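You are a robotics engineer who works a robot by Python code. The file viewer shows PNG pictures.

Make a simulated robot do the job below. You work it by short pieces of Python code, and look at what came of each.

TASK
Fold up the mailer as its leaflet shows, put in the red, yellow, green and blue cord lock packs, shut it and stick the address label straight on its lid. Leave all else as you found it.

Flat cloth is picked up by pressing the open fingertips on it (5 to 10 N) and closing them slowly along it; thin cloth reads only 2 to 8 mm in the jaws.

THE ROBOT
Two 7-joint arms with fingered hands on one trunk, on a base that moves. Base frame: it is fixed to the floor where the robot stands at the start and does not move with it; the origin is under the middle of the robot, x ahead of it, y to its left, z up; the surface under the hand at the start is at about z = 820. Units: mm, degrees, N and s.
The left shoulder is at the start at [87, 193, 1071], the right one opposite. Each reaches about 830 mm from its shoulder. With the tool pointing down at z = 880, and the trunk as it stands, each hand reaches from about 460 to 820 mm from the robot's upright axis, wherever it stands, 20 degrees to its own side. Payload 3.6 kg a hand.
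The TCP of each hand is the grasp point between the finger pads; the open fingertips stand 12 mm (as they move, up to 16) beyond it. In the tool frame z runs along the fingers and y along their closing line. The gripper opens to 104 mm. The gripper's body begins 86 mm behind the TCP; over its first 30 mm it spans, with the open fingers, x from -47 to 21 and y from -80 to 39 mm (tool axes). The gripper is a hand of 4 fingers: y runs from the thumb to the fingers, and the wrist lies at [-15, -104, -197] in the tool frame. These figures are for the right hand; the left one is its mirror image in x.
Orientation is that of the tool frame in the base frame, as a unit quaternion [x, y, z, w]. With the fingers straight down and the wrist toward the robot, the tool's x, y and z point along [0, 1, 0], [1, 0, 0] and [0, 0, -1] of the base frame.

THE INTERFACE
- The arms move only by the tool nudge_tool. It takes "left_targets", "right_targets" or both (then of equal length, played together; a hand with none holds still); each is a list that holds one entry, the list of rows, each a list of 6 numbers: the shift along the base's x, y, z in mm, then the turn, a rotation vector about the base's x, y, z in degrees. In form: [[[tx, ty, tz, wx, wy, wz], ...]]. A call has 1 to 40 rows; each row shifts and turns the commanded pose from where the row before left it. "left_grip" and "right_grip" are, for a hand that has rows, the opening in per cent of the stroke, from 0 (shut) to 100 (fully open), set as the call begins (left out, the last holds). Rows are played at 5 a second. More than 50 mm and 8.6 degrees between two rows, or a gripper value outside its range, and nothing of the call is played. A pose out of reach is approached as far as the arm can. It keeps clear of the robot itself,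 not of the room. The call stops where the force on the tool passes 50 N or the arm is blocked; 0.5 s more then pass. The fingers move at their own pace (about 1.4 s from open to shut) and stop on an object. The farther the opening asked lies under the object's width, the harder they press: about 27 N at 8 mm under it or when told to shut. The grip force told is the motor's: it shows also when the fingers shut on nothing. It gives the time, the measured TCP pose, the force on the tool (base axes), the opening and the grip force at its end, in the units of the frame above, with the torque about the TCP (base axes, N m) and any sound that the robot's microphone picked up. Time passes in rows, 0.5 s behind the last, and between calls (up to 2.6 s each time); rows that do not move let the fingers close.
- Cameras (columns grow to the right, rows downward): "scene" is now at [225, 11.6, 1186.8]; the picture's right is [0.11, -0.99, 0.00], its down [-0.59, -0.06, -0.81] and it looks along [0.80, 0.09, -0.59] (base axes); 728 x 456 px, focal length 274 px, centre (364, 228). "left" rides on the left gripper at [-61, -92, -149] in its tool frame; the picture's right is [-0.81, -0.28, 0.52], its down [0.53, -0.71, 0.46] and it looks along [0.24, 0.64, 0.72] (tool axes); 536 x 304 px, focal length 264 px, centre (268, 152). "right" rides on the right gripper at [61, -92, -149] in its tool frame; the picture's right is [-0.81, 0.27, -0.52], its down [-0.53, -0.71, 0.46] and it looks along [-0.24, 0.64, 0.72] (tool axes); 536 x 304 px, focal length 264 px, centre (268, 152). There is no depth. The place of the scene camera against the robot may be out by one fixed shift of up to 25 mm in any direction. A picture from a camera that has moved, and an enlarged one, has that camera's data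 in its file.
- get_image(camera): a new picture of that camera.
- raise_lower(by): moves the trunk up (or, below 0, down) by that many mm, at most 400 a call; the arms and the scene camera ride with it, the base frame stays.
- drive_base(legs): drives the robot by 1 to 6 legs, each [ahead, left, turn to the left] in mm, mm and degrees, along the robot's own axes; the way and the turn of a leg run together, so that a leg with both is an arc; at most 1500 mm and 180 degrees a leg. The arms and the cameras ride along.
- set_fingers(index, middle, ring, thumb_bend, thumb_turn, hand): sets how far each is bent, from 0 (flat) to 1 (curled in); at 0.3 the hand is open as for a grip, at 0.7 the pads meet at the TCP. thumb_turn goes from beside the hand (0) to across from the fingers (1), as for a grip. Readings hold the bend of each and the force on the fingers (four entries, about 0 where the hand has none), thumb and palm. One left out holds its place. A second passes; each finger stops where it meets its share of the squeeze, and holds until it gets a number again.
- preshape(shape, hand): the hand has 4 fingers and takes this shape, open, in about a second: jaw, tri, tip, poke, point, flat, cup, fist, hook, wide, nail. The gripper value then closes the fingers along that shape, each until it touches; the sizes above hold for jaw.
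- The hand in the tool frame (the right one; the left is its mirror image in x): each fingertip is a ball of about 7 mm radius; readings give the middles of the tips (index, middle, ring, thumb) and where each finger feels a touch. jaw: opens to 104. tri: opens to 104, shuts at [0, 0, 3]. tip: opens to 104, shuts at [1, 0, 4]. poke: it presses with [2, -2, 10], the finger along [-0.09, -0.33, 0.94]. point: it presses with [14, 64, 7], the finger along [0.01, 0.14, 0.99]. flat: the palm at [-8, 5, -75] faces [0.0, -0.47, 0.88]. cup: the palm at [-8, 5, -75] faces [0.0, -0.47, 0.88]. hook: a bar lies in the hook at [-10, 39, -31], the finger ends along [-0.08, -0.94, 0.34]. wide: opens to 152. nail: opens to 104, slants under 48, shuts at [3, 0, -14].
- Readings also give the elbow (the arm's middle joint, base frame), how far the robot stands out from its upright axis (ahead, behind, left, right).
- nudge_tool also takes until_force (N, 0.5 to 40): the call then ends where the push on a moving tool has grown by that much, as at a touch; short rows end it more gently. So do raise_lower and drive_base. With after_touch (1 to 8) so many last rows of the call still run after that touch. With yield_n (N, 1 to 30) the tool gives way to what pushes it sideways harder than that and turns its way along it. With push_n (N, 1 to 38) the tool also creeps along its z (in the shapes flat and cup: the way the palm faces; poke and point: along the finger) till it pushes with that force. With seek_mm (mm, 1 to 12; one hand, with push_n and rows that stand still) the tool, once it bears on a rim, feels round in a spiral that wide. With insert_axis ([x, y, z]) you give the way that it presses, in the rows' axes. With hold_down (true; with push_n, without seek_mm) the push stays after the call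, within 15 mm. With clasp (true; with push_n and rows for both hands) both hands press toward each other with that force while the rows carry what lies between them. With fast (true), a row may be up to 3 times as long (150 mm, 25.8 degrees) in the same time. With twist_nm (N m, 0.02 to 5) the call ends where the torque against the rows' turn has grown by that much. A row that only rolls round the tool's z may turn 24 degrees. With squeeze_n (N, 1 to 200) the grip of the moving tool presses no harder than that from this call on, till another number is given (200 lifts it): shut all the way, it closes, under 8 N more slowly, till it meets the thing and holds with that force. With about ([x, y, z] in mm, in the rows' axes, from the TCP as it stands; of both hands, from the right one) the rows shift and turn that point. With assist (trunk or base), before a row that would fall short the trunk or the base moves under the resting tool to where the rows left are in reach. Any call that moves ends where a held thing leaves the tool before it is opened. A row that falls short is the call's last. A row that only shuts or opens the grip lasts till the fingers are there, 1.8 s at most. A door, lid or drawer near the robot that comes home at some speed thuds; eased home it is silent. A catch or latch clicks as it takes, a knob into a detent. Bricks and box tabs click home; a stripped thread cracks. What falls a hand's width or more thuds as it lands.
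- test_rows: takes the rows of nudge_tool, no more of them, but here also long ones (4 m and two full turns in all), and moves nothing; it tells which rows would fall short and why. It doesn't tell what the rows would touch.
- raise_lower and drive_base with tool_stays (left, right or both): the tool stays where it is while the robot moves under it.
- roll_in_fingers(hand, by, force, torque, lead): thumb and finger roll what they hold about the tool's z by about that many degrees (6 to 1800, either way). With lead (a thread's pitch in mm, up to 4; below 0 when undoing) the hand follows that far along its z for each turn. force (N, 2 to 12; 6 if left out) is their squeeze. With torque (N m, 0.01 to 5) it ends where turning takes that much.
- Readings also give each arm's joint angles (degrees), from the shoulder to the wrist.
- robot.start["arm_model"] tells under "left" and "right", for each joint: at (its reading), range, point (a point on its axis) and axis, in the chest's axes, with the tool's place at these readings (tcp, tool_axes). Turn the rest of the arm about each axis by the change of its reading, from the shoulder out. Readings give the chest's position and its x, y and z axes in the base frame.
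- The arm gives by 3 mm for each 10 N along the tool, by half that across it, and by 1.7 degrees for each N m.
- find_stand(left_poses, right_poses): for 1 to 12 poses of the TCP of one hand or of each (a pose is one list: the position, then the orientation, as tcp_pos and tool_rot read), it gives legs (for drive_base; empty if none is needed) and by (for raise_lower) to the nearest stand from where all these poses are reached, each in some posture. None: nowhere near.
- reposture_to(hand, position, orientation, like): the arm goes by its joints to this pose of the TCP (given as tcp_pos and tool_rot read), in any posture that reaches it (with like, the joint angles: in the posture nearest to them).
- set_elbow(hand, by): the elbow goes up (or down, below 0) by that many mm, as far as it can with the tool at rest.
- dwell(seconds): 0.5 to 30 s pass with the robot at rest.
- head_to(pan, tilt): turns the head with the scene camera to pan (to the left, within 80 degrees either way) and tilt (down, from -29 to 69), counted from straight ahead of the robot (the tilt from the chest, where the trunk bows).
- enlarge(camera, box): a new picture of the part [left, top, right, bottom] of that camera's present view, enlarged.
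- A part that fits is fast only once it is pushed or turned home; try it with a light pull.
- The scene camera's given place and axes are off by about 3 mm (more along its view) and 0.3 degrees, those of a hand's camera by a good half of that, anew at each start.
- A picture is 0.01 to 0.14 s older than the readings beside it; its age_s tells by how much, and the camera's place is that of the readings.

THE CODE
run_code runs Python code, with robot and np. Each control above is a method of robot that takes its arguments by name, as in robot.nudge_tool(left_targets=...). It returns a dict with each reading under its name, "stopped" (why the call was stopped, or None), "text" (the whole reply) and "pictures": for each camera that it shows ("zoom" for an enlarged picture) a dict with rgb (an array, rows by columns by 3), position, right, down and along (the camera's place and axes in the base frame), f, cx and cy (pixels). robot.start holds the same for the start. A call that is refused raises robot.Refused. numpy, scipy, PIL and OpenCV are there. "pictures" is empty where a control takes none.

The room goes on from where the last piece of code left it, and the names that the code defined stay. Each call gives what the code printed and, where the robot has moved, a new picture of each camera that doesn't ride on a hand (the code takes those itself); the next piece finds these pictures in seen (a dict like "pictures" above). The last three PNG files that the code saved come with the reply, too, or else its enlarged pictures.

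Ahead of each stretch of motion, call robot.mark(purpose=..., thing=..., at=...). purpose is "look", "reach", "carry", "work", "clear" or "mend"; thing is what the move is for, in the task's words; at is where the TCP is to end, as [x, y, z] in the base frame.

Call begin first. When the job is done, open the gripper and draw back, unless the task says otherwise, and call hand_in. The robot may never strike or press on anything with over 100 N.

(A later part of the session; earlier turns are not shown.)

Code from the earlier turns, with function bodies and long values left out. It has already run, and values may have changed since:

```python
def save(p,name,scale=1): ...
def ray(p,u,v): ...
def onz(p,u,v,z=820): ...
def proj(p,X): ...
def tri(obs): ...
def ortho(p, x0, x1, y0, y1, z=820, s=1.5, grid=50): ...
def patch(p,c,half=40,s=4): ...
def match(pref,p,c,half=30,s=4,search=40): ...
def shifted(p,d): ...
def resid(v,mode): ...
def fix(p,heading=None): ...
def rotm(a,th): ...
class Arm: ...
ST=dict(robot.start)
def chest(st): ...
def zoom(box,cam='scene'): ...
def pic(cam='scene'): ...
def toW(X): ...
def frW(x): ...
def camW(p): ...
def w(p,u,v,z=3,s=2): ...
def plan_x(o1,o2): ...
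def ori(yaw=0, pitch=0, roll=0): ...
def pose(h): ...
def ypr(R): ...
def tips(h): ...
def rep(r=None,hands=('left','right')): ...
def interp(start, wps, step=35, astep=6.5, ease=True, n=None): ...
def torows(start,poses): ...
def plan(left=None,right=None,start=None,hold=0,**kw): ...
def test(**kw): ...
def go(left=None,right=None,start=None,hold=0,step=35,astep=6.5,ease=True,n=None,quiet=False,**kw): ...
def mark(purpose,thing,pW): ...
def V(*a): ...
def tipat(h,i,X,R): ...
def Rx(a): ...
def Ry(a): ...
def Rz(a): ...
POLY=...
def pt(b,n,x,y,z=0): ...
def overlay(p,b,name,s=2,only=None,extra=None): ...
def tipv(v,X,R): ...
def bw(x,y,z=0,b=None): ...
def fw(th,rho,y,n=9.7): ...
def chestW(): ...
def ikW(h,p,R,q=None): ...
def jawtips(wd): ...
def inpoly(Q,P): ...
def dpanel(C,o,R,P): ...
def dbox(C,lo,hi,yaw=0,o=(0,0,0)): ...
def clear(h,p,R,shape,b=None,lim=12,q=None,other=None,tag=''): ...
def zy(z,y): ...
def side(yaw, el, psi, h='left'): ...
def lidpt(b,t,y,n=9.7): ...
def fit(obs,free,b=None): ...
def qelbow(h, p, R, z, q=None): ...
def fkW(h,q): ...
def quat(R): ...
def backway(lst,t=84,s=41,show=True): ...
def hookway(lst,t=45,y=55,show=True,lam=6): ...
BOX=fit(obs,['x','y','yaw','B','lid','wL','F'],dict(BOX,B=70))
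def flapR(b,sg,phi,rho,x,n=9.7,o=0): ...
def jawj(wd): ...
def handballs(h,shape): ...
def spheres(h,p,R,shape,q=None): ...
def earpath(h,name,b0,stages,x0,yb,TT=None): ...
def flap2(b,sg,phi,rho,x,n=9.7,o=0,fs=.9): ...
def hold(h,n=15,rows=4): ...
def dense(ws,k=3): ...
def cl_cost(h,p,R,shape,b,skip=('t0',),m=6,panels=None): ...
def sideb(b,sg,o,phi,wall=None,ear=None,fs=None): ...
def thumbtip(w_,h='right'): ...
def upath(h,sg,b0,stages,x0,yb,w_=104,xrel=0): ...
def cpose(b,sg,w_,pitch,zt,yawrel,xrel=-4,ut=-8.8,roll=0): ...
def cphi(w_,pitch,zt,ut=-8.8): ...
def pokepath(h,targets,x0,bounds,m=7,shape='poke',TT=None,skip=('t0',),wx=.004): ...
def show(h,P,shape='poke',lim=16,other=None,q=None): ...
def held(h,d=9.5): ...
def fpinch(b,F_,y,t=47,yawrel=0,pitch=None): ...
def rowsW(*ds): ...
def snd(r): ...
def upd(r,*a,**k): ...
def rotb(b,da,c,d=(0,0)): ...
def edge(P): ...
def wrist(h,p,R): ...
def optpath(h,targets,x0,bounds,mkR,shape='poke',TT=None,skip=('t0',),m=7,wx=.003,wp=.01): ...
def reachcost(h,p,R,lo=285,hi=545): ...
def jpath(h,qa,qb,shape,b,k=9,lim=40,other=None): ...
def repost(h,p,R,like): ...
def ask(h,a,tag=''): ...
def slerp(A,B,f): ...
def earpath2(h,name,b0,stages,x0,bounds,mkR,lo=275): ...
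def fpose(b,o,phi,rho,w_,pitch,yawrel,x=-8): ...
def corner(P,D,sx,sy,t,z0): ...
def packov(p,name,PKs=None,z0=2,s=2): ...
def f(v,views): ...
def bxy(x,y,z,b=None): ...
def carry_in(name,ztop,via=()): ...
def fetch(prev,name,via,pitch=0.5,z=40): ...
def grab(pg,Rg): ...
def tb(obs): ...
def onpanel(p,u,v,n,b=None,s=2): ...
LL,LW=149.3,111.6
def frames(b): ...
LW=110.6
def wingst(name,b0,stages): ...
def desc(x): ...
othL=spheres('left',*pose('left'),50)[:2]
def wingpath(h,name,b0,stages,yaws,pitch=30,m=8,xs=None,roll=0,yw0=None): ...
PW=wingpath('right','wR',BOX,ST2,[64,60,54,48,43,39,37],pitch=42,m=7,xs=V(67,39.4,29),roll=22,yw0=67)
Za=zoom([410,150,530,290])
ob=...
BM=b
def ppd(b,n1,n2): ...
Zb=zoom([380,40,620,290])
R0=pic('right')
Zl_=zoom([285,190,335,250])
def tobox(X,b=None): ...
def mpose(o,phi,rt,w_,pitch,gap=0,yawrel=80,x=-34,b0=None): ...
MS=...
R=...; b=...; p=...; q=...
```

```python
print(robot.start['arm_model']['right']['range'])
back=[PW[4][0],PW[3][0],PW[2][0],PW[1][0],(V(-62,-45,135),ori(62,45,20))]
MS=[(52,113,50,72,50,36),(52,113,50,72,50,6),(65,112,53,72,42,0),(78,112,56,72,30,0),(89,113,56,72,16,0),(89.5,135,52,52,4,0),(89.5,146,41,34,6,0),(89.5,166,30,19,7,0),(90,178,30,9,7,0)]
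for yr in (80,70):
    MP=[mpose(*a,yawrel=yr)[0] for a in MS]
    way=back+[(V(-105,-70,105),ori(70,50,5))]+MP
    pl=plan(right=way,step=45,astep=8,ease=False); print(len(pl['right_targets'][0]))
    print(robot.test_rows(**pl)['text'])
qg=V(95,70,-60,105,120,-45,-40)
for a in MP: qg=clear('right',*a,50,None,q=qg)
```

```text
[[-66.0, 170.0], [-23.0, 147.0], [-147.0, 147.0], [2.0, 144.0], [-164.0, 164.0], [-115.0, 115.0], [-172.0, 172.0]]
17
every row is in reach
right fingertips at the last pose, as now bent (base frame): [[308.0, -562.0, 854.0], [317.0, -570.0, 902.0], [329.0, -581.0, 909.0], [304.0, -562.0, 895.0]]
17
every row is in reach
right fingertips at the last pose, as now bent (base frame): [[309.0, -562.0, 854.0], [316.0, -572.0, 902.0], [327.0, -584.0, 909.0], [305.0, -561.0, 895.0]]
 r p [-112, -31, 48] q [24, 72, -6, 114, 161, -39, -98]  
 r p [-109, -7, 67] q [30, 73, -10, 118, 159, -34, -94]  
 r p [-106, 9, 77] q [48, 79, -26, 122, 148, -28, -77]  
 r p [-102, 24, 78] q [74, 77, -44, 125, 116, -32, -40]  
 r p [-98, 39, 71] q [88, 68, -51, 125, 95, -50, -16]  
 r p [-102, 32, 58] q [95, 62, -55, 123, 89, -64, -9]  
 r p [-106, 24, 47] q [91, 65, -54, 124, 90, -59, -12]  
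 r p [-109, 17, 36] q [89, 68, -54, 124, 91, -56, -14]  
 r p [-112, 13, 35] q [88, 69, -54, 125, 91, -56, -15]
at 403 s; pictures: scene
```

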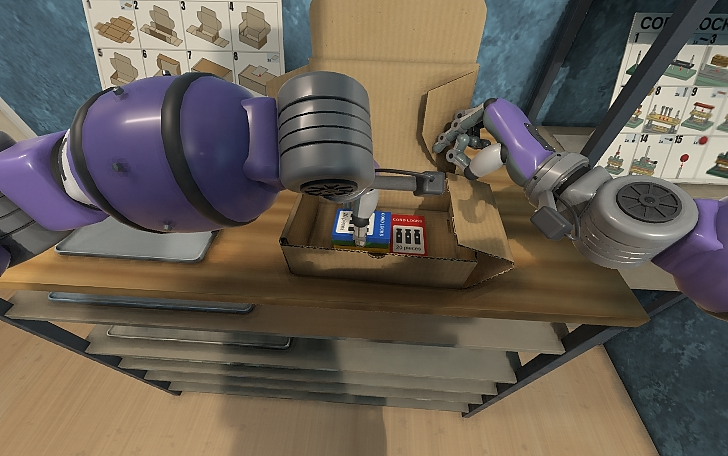

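```python
MP=[mpose(*a,yawrel=78)[0] for a in MS]
u=Rz(BOX['yaw'])@V(0,1,0); pre=(MP[1][0]-48*u+V(0,0,2),MP[1][1])
outp=(V(-95,-62,125),ori(66,48,10))
mark('clear','lid wing of the mailer',outp[0])
r=go(right=back[:4],step=12,astep=5,ease=False,quiet=True)
r=go(right=[back[4],outp],step=28,astep=6)
Zb=zoom([380,40,620,290]); overlay(Zb,BOX,'o.png',only=['wR','lid','B','F','oR','iR'])
R0=pic('right'); overlay(R0,BOX,'r.png',only=['wR','lid','B','oR','iR'])
q=None
for a in interp(pose('right'),[pre,MP[1]],step=25,ease=False): q=clear('right',*a,80,BOX,lim=20,q=q,other=othL)
```

```text
t 407.5 stopped: None {'left_still pressing with': 18, 'left_touch': [[-6.4, 24.8, 3.9], [9.9, 24.9, 3.8], [27.0, 24.7, -0.4], [0.3, -29.6, 4.1]], "right joints allow a turn about the tool's z of": [40.0, -140.0]}
  right p [-95.  -63.8 125.9] ypr [66.1 48.1  9.8] F [ 0.6  0.7 -0.7] w 0.0 ff [0.0, 0.0, 0.1, 0.0, 0.0, 0.0] q [38, 65, 4, 107, 142, -56, -60]
     tips [[-96.9, -60.9, 123.8], [-98.6, -104.1, 152.9], [-86.0, -118.2, 154.1], [-109.3, -93.4, 152.2]]
 r p [-103, -60, 106] q [35, 62, 5, 107, 141, -59, -66]  
 r p [-111, -56, 86] q [32, 59, 6, 107, 140, -61, -72]  
 r p [-118, -50, 69] q [31, 57, 6, 107, 139, -62, -76]  
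 r p [-115, -28, 68] q [33, 56, 3, 110, 137, -58, -75]  t1/iR:14 t0/iR:14 t2/iR:19
 r p [-112, -6, 67] q [35, 55, -1, 112, 135, -55, -73]  t3/oR:7 t0/iR:7 t1/iR:8 t2/iR:12 th/oR:13 th/sR:16 t3/sR:19
at 408 s; pictures: scene, o.png, r.png
```

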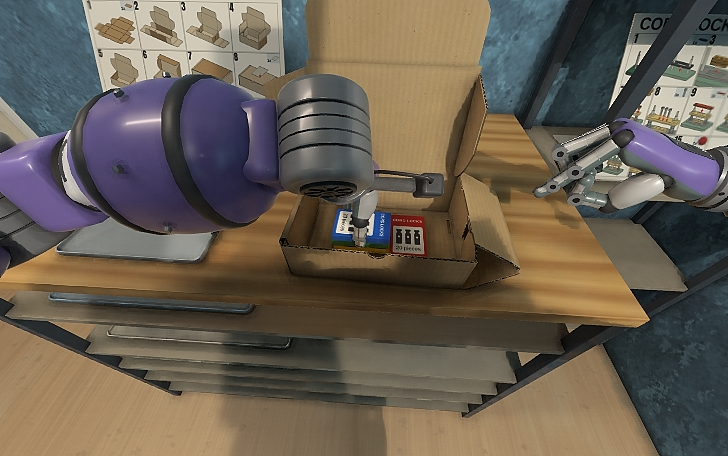

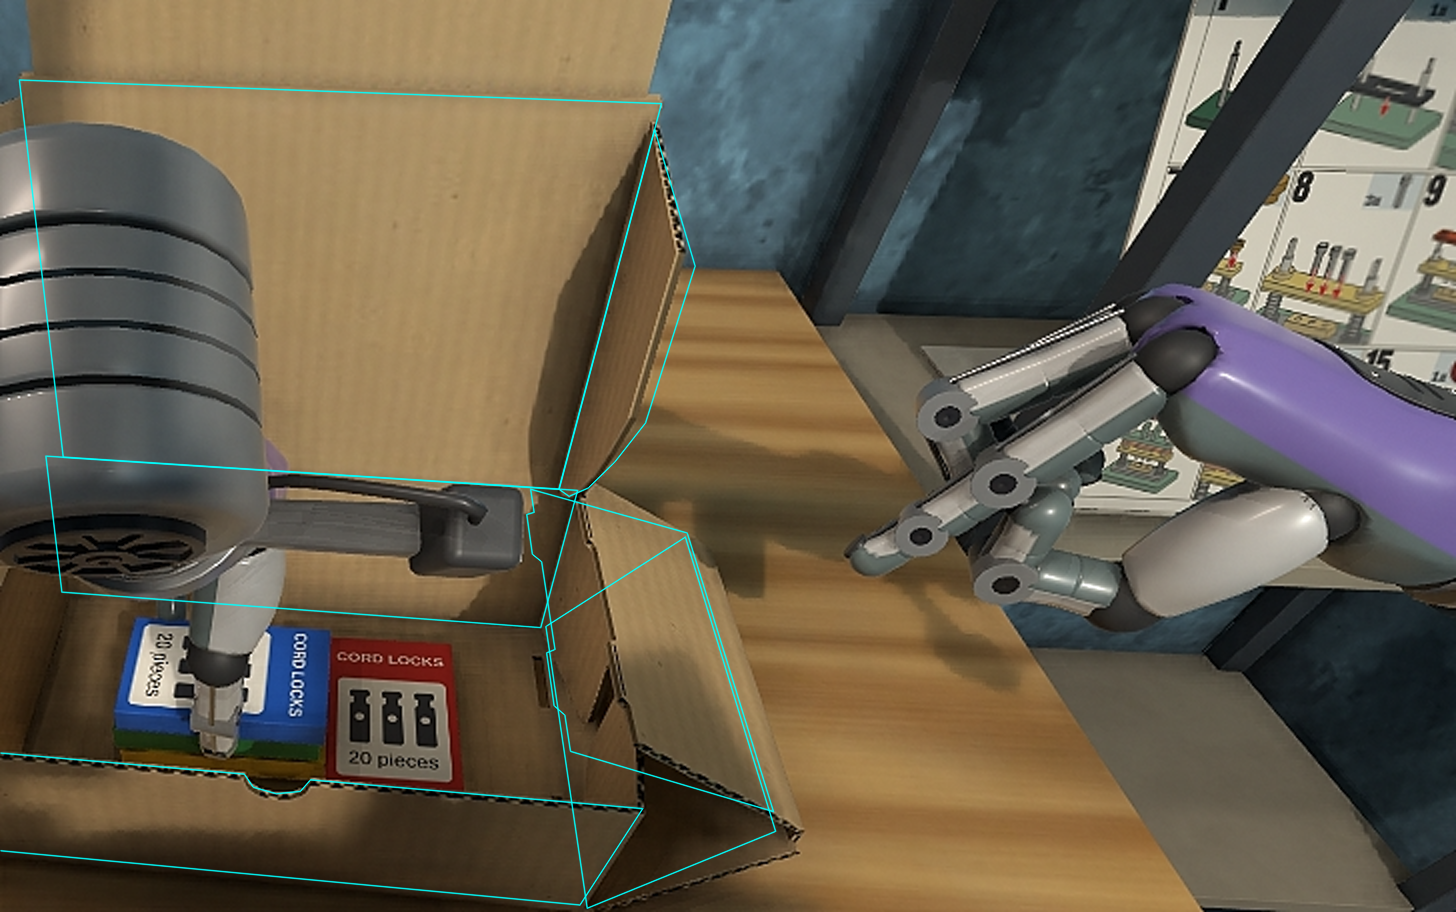

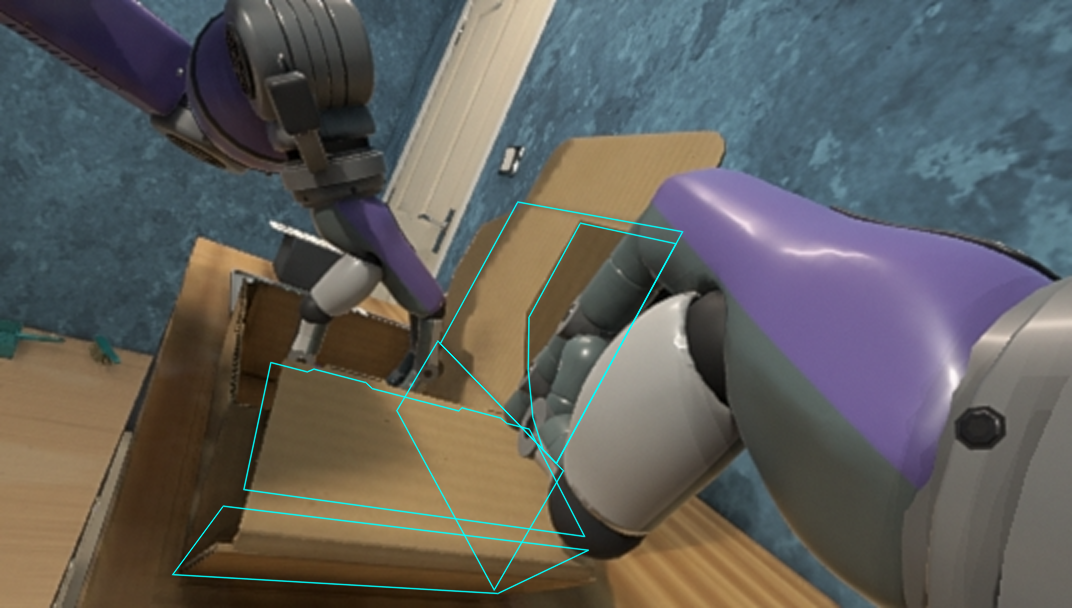

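```python
Za=zoom([420,150,540,300]); 
ob=[(Zb,661,96,'lid',LL+1,-LW-1.3),(Zb,21,73,'lid',LL+1,LW+1.3),(Zb,683,250,'wR',119,-65.5),(Zb,634,418,'wR',66,-65.5),(Zb,642,810,'F',-75.2,-118.6),(Zb,586,908,'oR',-77.4,0),
(Zb,799,853,'oR',-77.4,-75.8),(Zb,802,835,'iR',-73.3,0,-1.3),(Zb,638,746,'iR',-70.7,-73.8,-1.3),(Zb,706,549,'iR',73.3,0,-1.3),(Zb,607,646,'iR',-27,-77.4,-1.3),
(R0,581,221,'wR',119,-65.5),(R0,526,318,'wR',66,-65.5),(R0,280,364,'iR',-70.7,-73.8,-1.3),(R0,238,534,'iR',-73.3,0,-1.3),(R0,216,546,'oR',-77.4,-75.8),(R0,173,575,'oR',-77.4,0),(R0,598,578,'oR',77.4,-75.8)]
b=fit(ob,['B','lid','wR','oR','iR','sR'],BOX); BM=b
overlay(Za,b,'a.png',only=['wR','lid','B','F','oR','iR','sR','eFR','eBR']); overlay(R0,b,'r.png',only=['wR','lid','B','F','oR','iR','sR'])
print(np.round(tobox(pt(b,'iR',70.7,-73.8)),1),np.round(tobox(pt(b,'iR',0,0)),1),ppd(b,'wR','iR'),ppd(b,'eBR','iR'),ppd(b,'eFR','iR'))
save(zoom([450,160,490,200]),'b.png',2)
```

```text
{'B': 83.1, 'lid': -0.4, 'wR': 88.6, 'oR': 42.9, 'iR': 81.6, 'sR': 28.8} res mm [1.4, 1.3, 2.2, 1.0, 0.5, 0.5, 3.2, 3.3, 1.5, 3.4, 1.3, 0.5, 3.1, 1.0, 1.5, 2.0, 0.2, 3.3]
[  70.7 -112.6   91.5] [  -0.  -178.5   58.3] 1.4 11.1 11.8
at 408 s; pictures: a.png, r.png, b.png
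```

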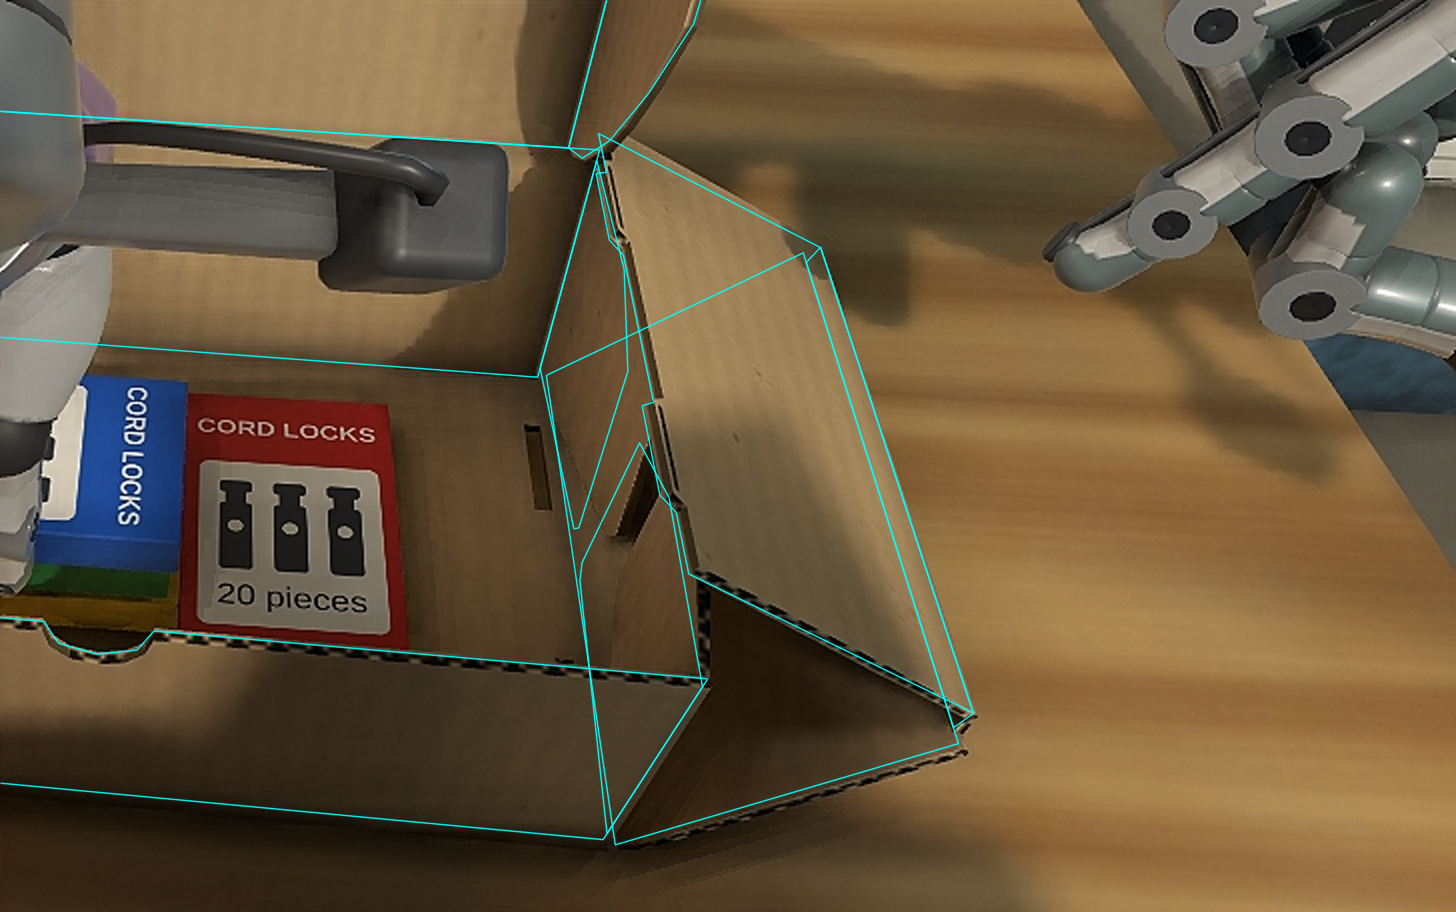

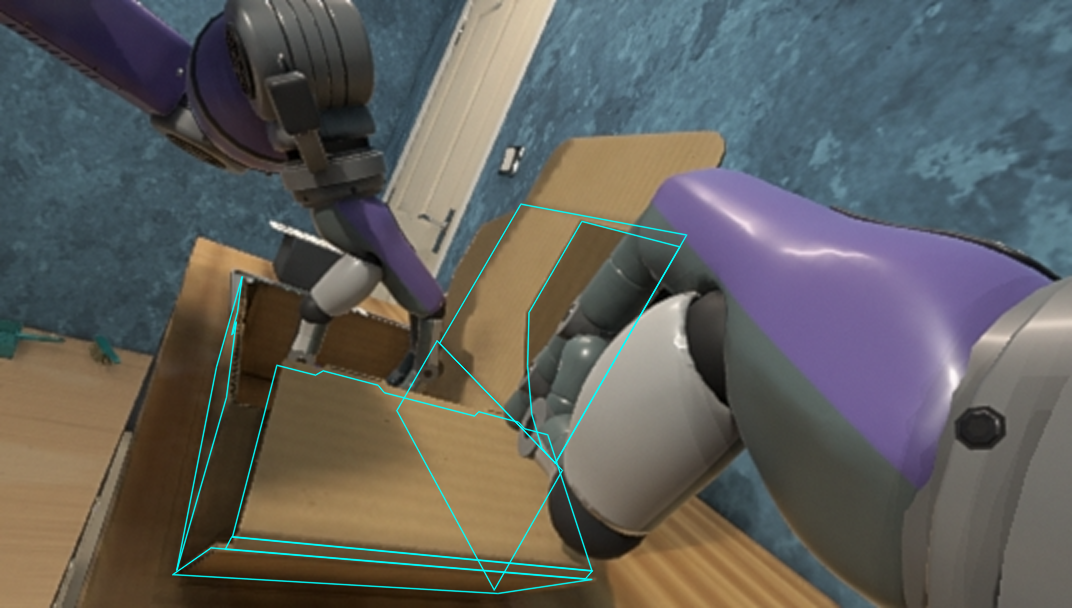

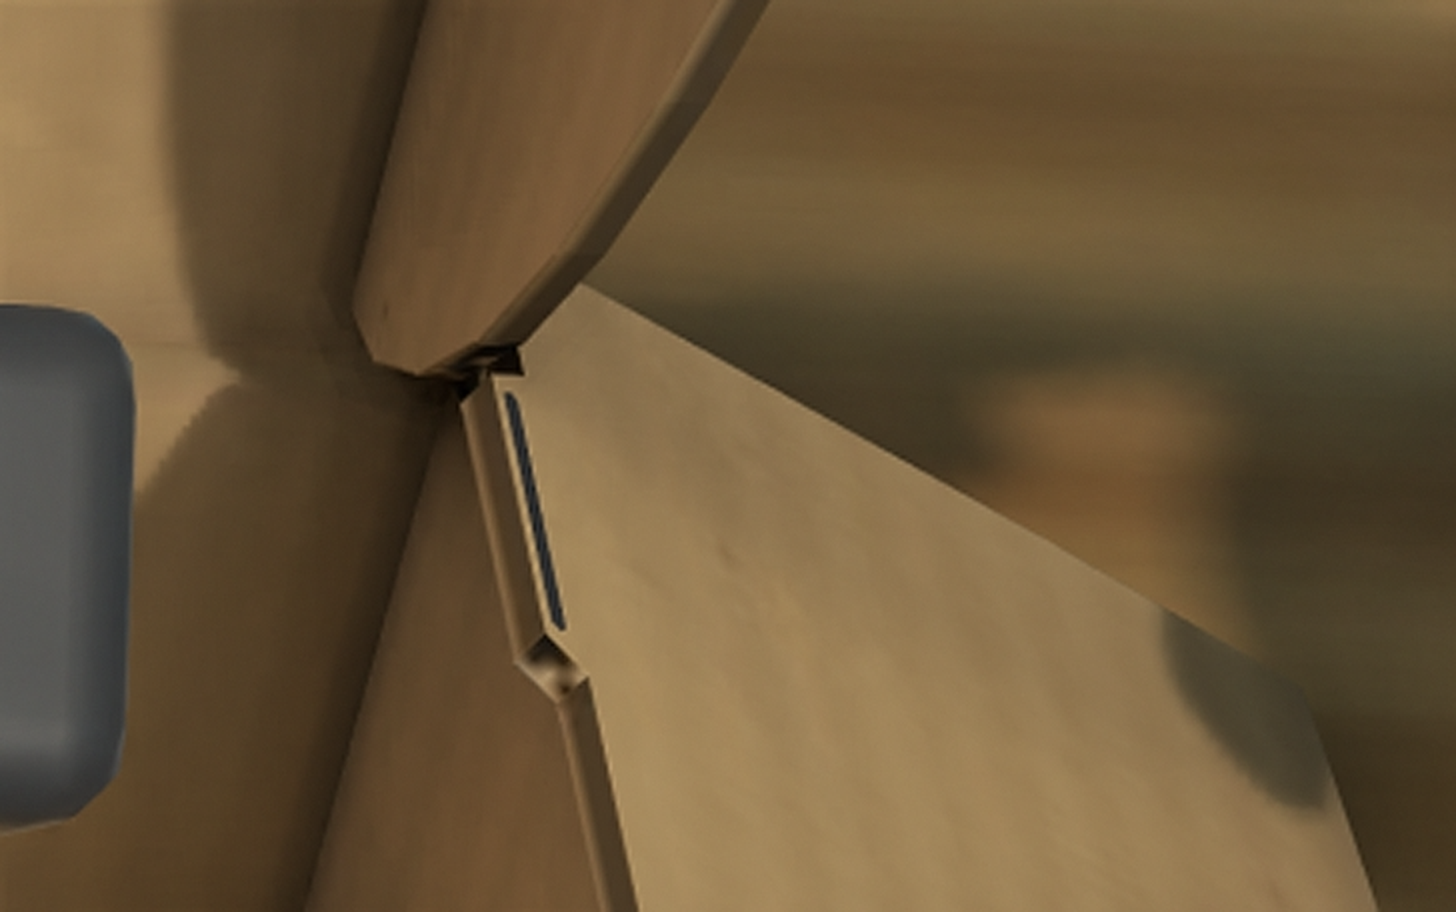

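```python
BOX.update(BM); BOX.update(sR=50,iR=60,oR=42)
MS=[(42,110,48,78,56,6),(52,112,50,78,50,0),(65,112,53,78,42,0),(78,112,56,78,30,0),(89,113,56,78,16,0)]
MP=[mpose(*a,yawrel=78)[0] for a in MS]
pre=(MP[0][0]-42*u+V(0,0,4),MP[0][1])
q=None
for a in interp(pose('right'),[pre,MP[0]],step=25,ease=False): q=clear('right',*a,80,BOX,lim=20,q=q,other=othL)
for a,s_ in zip(MP,MS): q=clear('right',*a,78,mpose(*s_)[1],lim=14,q=q,other=othL)
mark('mend','side wall of the mailer',MP[0][0])
r=upd(robot.preshape(shape='jaw',hand='right'))
r=go(right=[pre,MP[0]],step=24,right_grip=75)
Zb=zoom([400,100,640,310]); overlay(Zb,BOX,'o.png',only=['wR','F','oR','iR'])
R0=pic('right'); overlay(R0,BOX,'r.png',only=['wR','oR','iR'])
```

```text
r p [-103, -60, 106] q [34, 60, 6, 106, 142, -59, -67]  
 r p [-111, -56, 87] q [32, 56, 7, 106, 142, -62, -73]  
 r p [-118, -53, 67] q [30, 52, 8, 104, 142, -65, -80]  t3/table:19
 r p [-116, -32, 65] q [31, 51, 5, 107, 140, -62, -79]  t0/iR:9 t1/iR:11 t2/iR:16 t3/oR:17 t3/table:17
 r p [-114, -11, 63] q [33, 50, 2, 109, 138, -59, -78]  t0/iR:-3 t1/iR:-1 t3/oR:4 t2/iR:4 th/oR:9 th/sR:11 f0/iR:14 t3/table:15 t3/sR:16 f1/iR:16 th/iR:17 t0/eFR:19
 r p [-114, -11, 63] q [33, 50, 2, 109, 138, -59, -78]  t0/iR:-3 t1/iR:-1 t3/oR:3 t2/iR:4 th/oR:8 th/sR:11 f0/iR:14
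 r p [-111, 1, 73] q [36, 55, -2, 113, 134, -54, -71]  t3/oR:-3 th/oR:3 th/sR:6 t0/iR:9 t1/iR:10 t3/sR:11 th/iR:12
 r p [-109, 13, 79] q [44, 61, -9, 117, 127, -49, -62]  t3/oR:-3 th/oR:5 th/sR:7 t3/sR:10 th/iR:13
 r p [-106, 29, 80] q [61, 65, -24, 120, 114, -50, -44]  t3/oR:-3 th/oR:6 th/sR:7 t3/sR:8 t3/eFR:11 th/iR:13
 r p [-103, 44, 72] q [78, 60, -37, 121, 98, -61, -25]  t3/oR:-3 t3/eFR:1 th/oR:5 th/sR:6 t3/sR:8 th/eFR:9 th/iR:12 t3/iR:13
t 410.1 stopped: None {'left_still pressing with': 18, 'left_touch': [[-6.4, 25.4, 4.6], [10.3, 25.1, 4.3], [27.7, 24.6, 0.5], [-0.3, -29.7, 2.7]], 'right_touch': [[5.8, 43.0, 9.3], None, None, None], "right joints allow a turn about the tool's z of": [70.0, -140.0]}
  right p [-115.2   -9.3   59.4] ypr [71.  56.   0.1] F [ 0.4 -2.3  1.9] w 77.1 ff [2.0, 0.0, 0.1, 0.0, 0.0, 0.0] q [32, 50, 2, 109, 137, -59, -78]
     tips [[-111.9, 19.6, 95.7], [-94.7, 13.9, 94.7], [-81.1, 6.7, 97.7], [-123.3, -32.5, 19.0]]
at 410 s; pictures: scene, o.png, r.png
```

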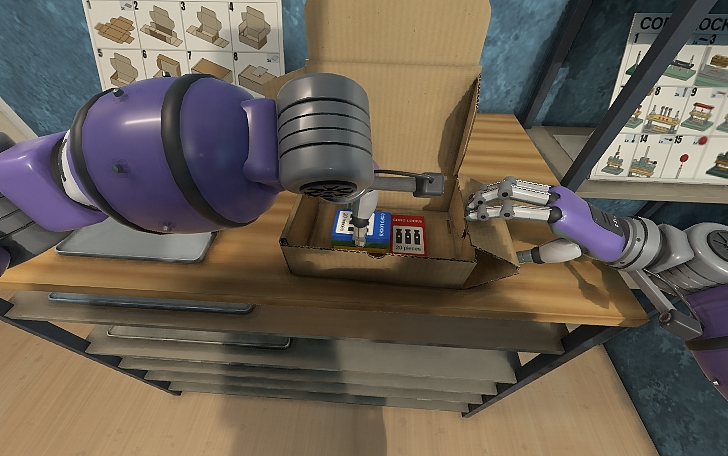

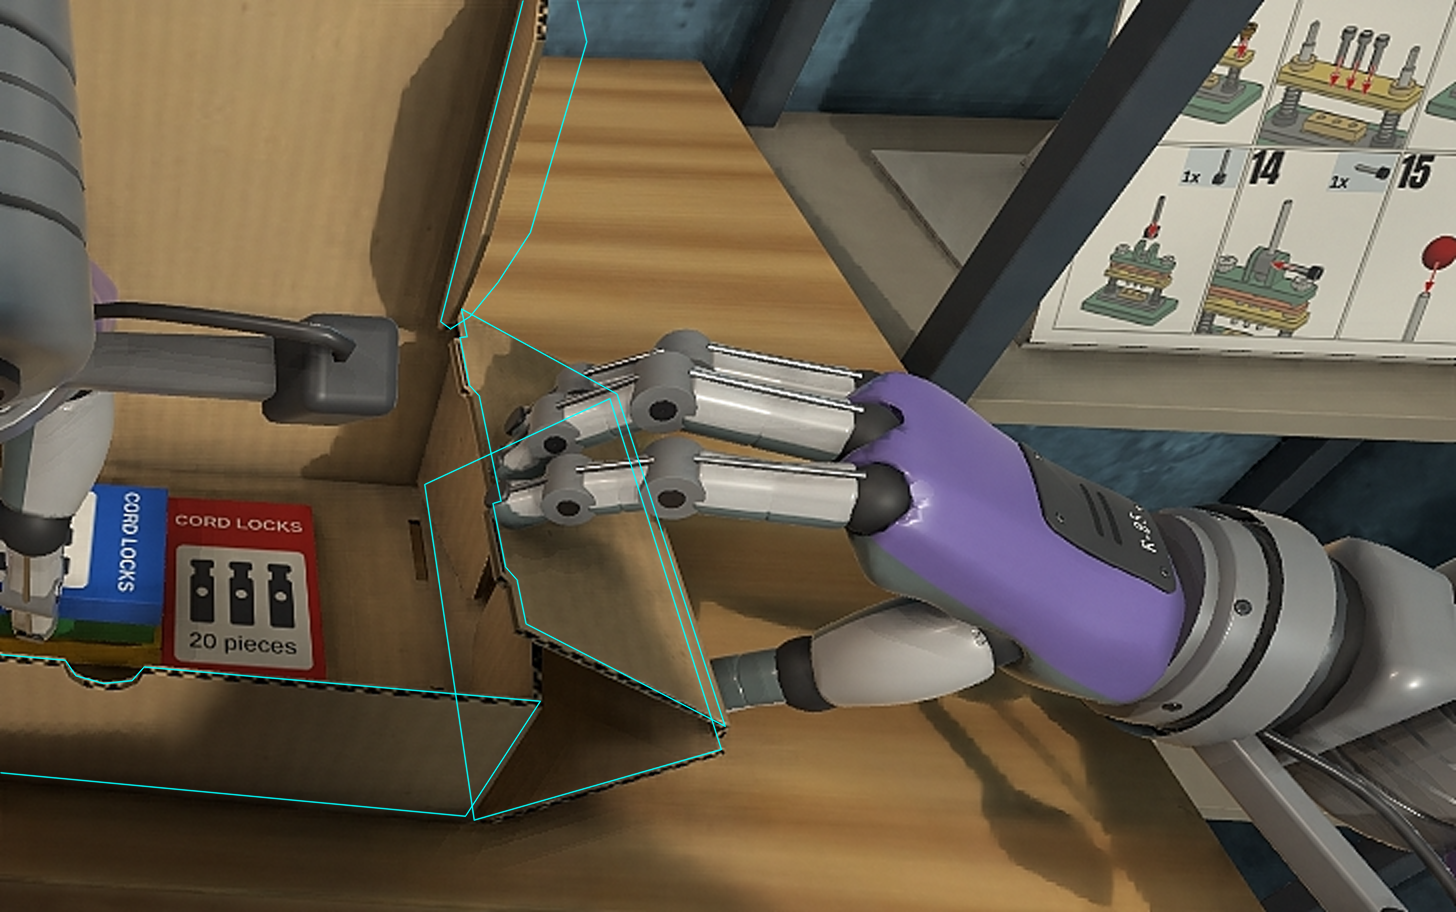

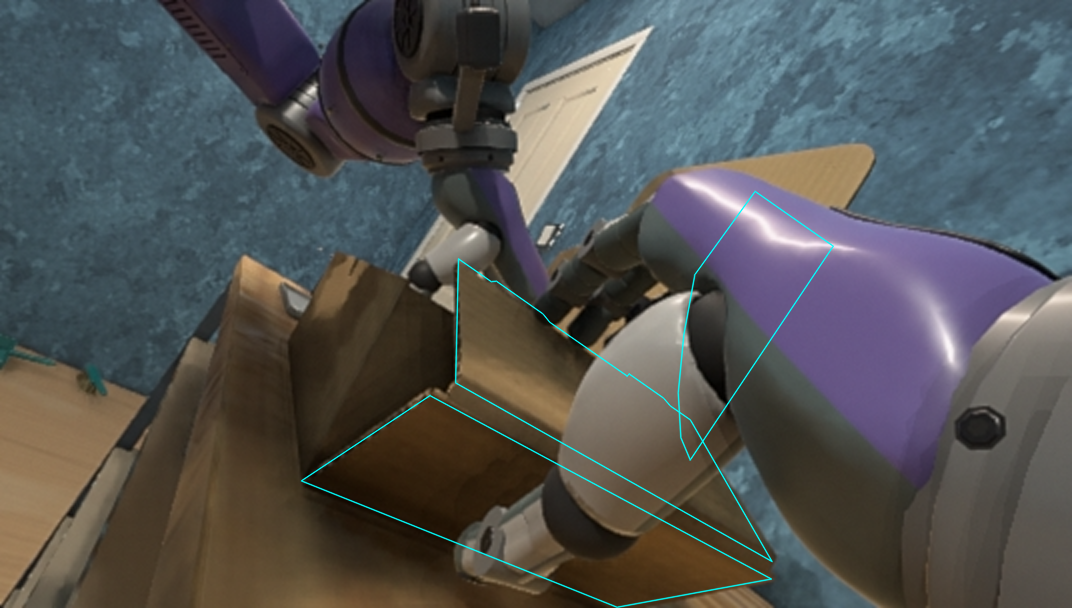

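```python
mark('mend','side wall of the mailer',MP[-1][0])
r=go(right=MP[1:],step=7,astep=3.5,ease=False,until_force=8,hold=2)
bb=mpose(*MS[-1])[1]
Zb=zoom([380,60,620,290]); overlay(Zb,bb,'o.png',only=['wR','F','oR','iR'])
R0=pic('right'); overlay(R0,bb,'r.png',only=['wR','oR','iR'])
L0=pic('left'); overlay(L0,bb,'l.png',only=['wR','oR','iR'])
```

```text
t 413.5 stopped: None {'left_mean force': [0.41, 0.69, 17.28], 'left_still pressing with': 18, 'left_touch': [[-6.4, 24.7, 3.7], [10.2, 25.5, 4.4], [27.8, 25.4, -0.4], [-0.2, -30.3, 3.5]], 'right_mean force': [-2.74, -3.16, -1.94], 'right_touch': [[11.2, 37.6, -42.6], None, None, [1.1, -42.1, 3.9]], "right joints allow a turn about the tool's z of": [160.0, -170.0]}
  right p [-99.4  42.2  72.7] ypr [70.8 16.2 -0.1] F [-1.4 -3.3 -1.4] w 80.0 ff [4.5, 0.0, 0.0, 0.1, 7.9, 0.0] q [77, 59, -35, 121, 98, -62, -25]
     tips [[-89.5, 87.6, 81.8], [-73.7, 80.5, 81.5], [-59.3, 75.6, 85.4], [-114.0, -0.4, 56.2]]
at 414 s; pictures: scene, o.png, r.png, l.png
```

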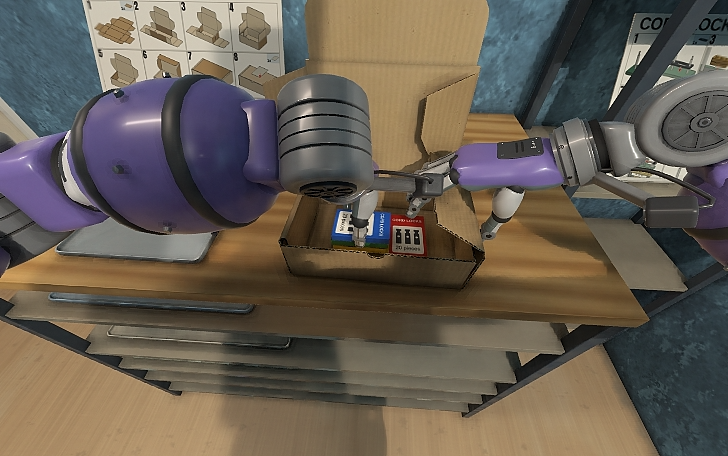

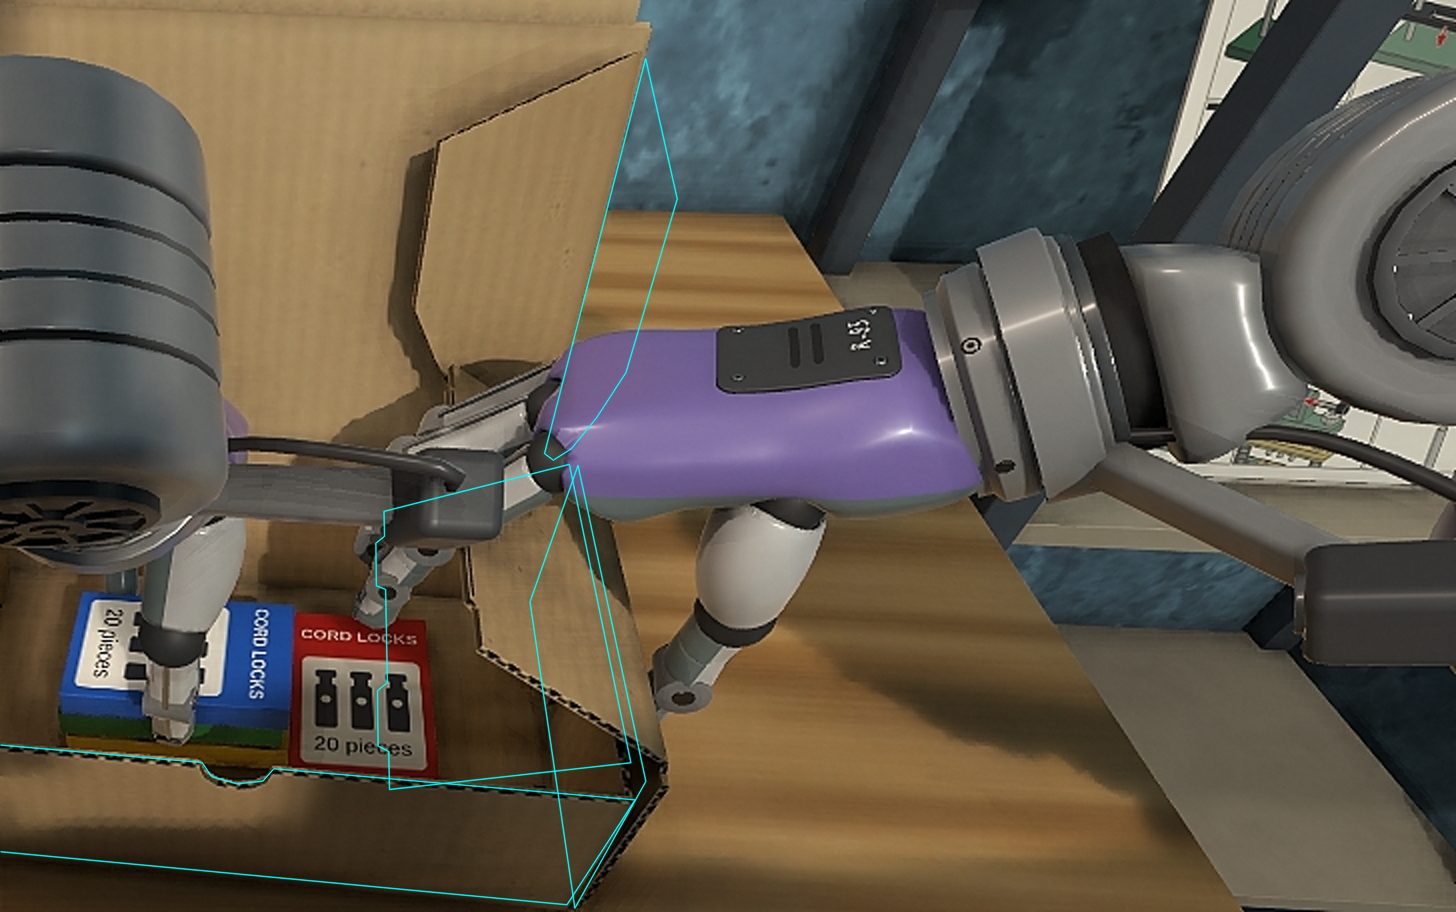

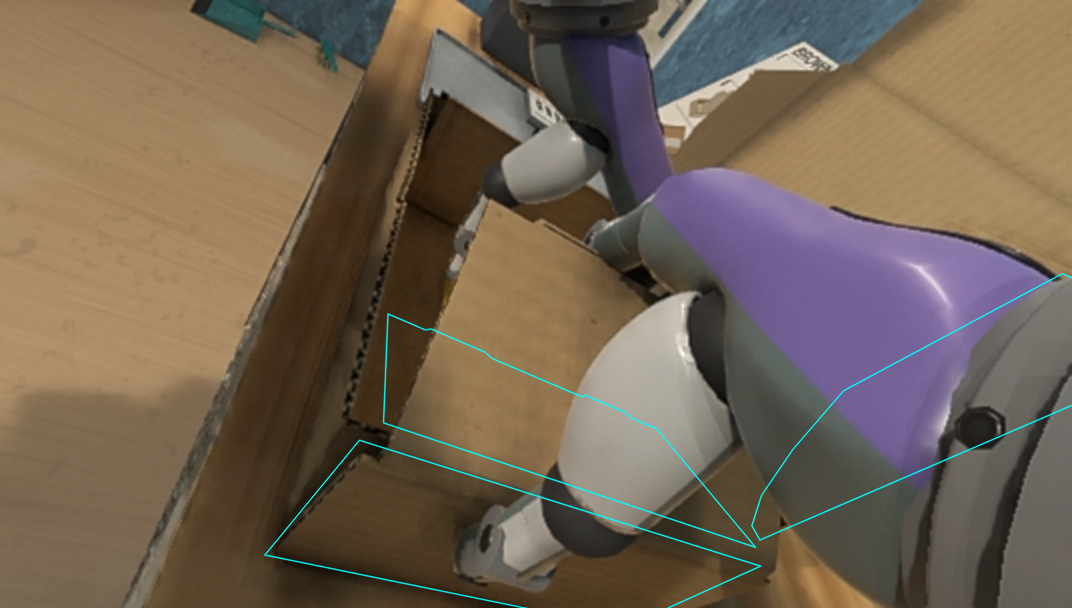

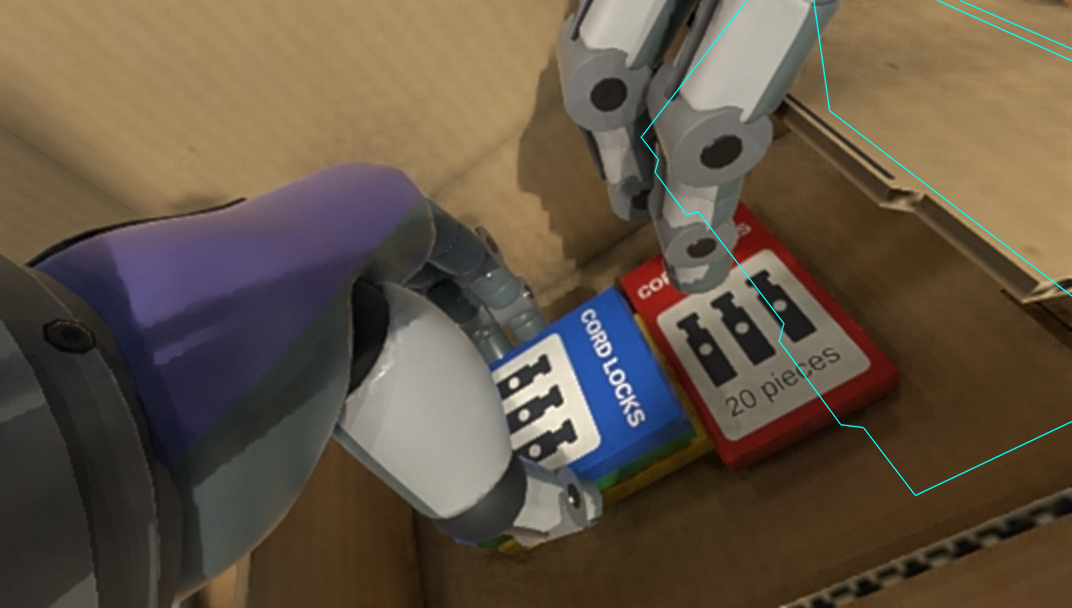

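```python
print(ST['right_bend'])
r=upd(robot.set_fingers(index=0.18,middle=0.18,ring=0.18,hand='right')); rep(r,['right'])
Zb=zoom([380,60,620,290]); overlay(Zb,bb,'o.png',only=['wR','F','oR','iR'])
R0=pic('right'); overlay(R0,bb,'r.png',only=['wR','oR','iR'])
L0=pic('left'); overlay(L0,bb,'l.png',only=['wR','oR','iR'])
```

```text
[0.39, 0.4, 0.4, 0.4, 0.99]
t 414.7 stopped: None {'left_mean force': [1.15, 0.62, 17.43], 'left_still pressing with': 18, 'left_touch': [[-5.4, 24.8, 3.6], [10.4, 25.0, 4.5], [27.7, 24.8, 0.4], [0.0, -30.5, 3.0]], 'right_mean force': [-1.09, -1.68, -1.02], 'right_touch': [None, None, None, [1.2, -44.2, 4.5]]}
  right p [-100.2   44.5   73.3] ypr [70.9 16.4 -0.1] F [-0.2 -0.9 -2.1] w 107.0 ff [0.0, 0.0, 0.1, 0.1, 1.6, 0.1] q [77, 59, -34, 121, 98, -62, -25]
     tips [[-85.0, 109.8, 96.2], [-64.5, 112.0, 96.9], [-49.7, 101.9, 101.6], [-116.2, -1.7, 57.0]]
at 415 s; pictures: scene, o.png, r.png, l.png
```

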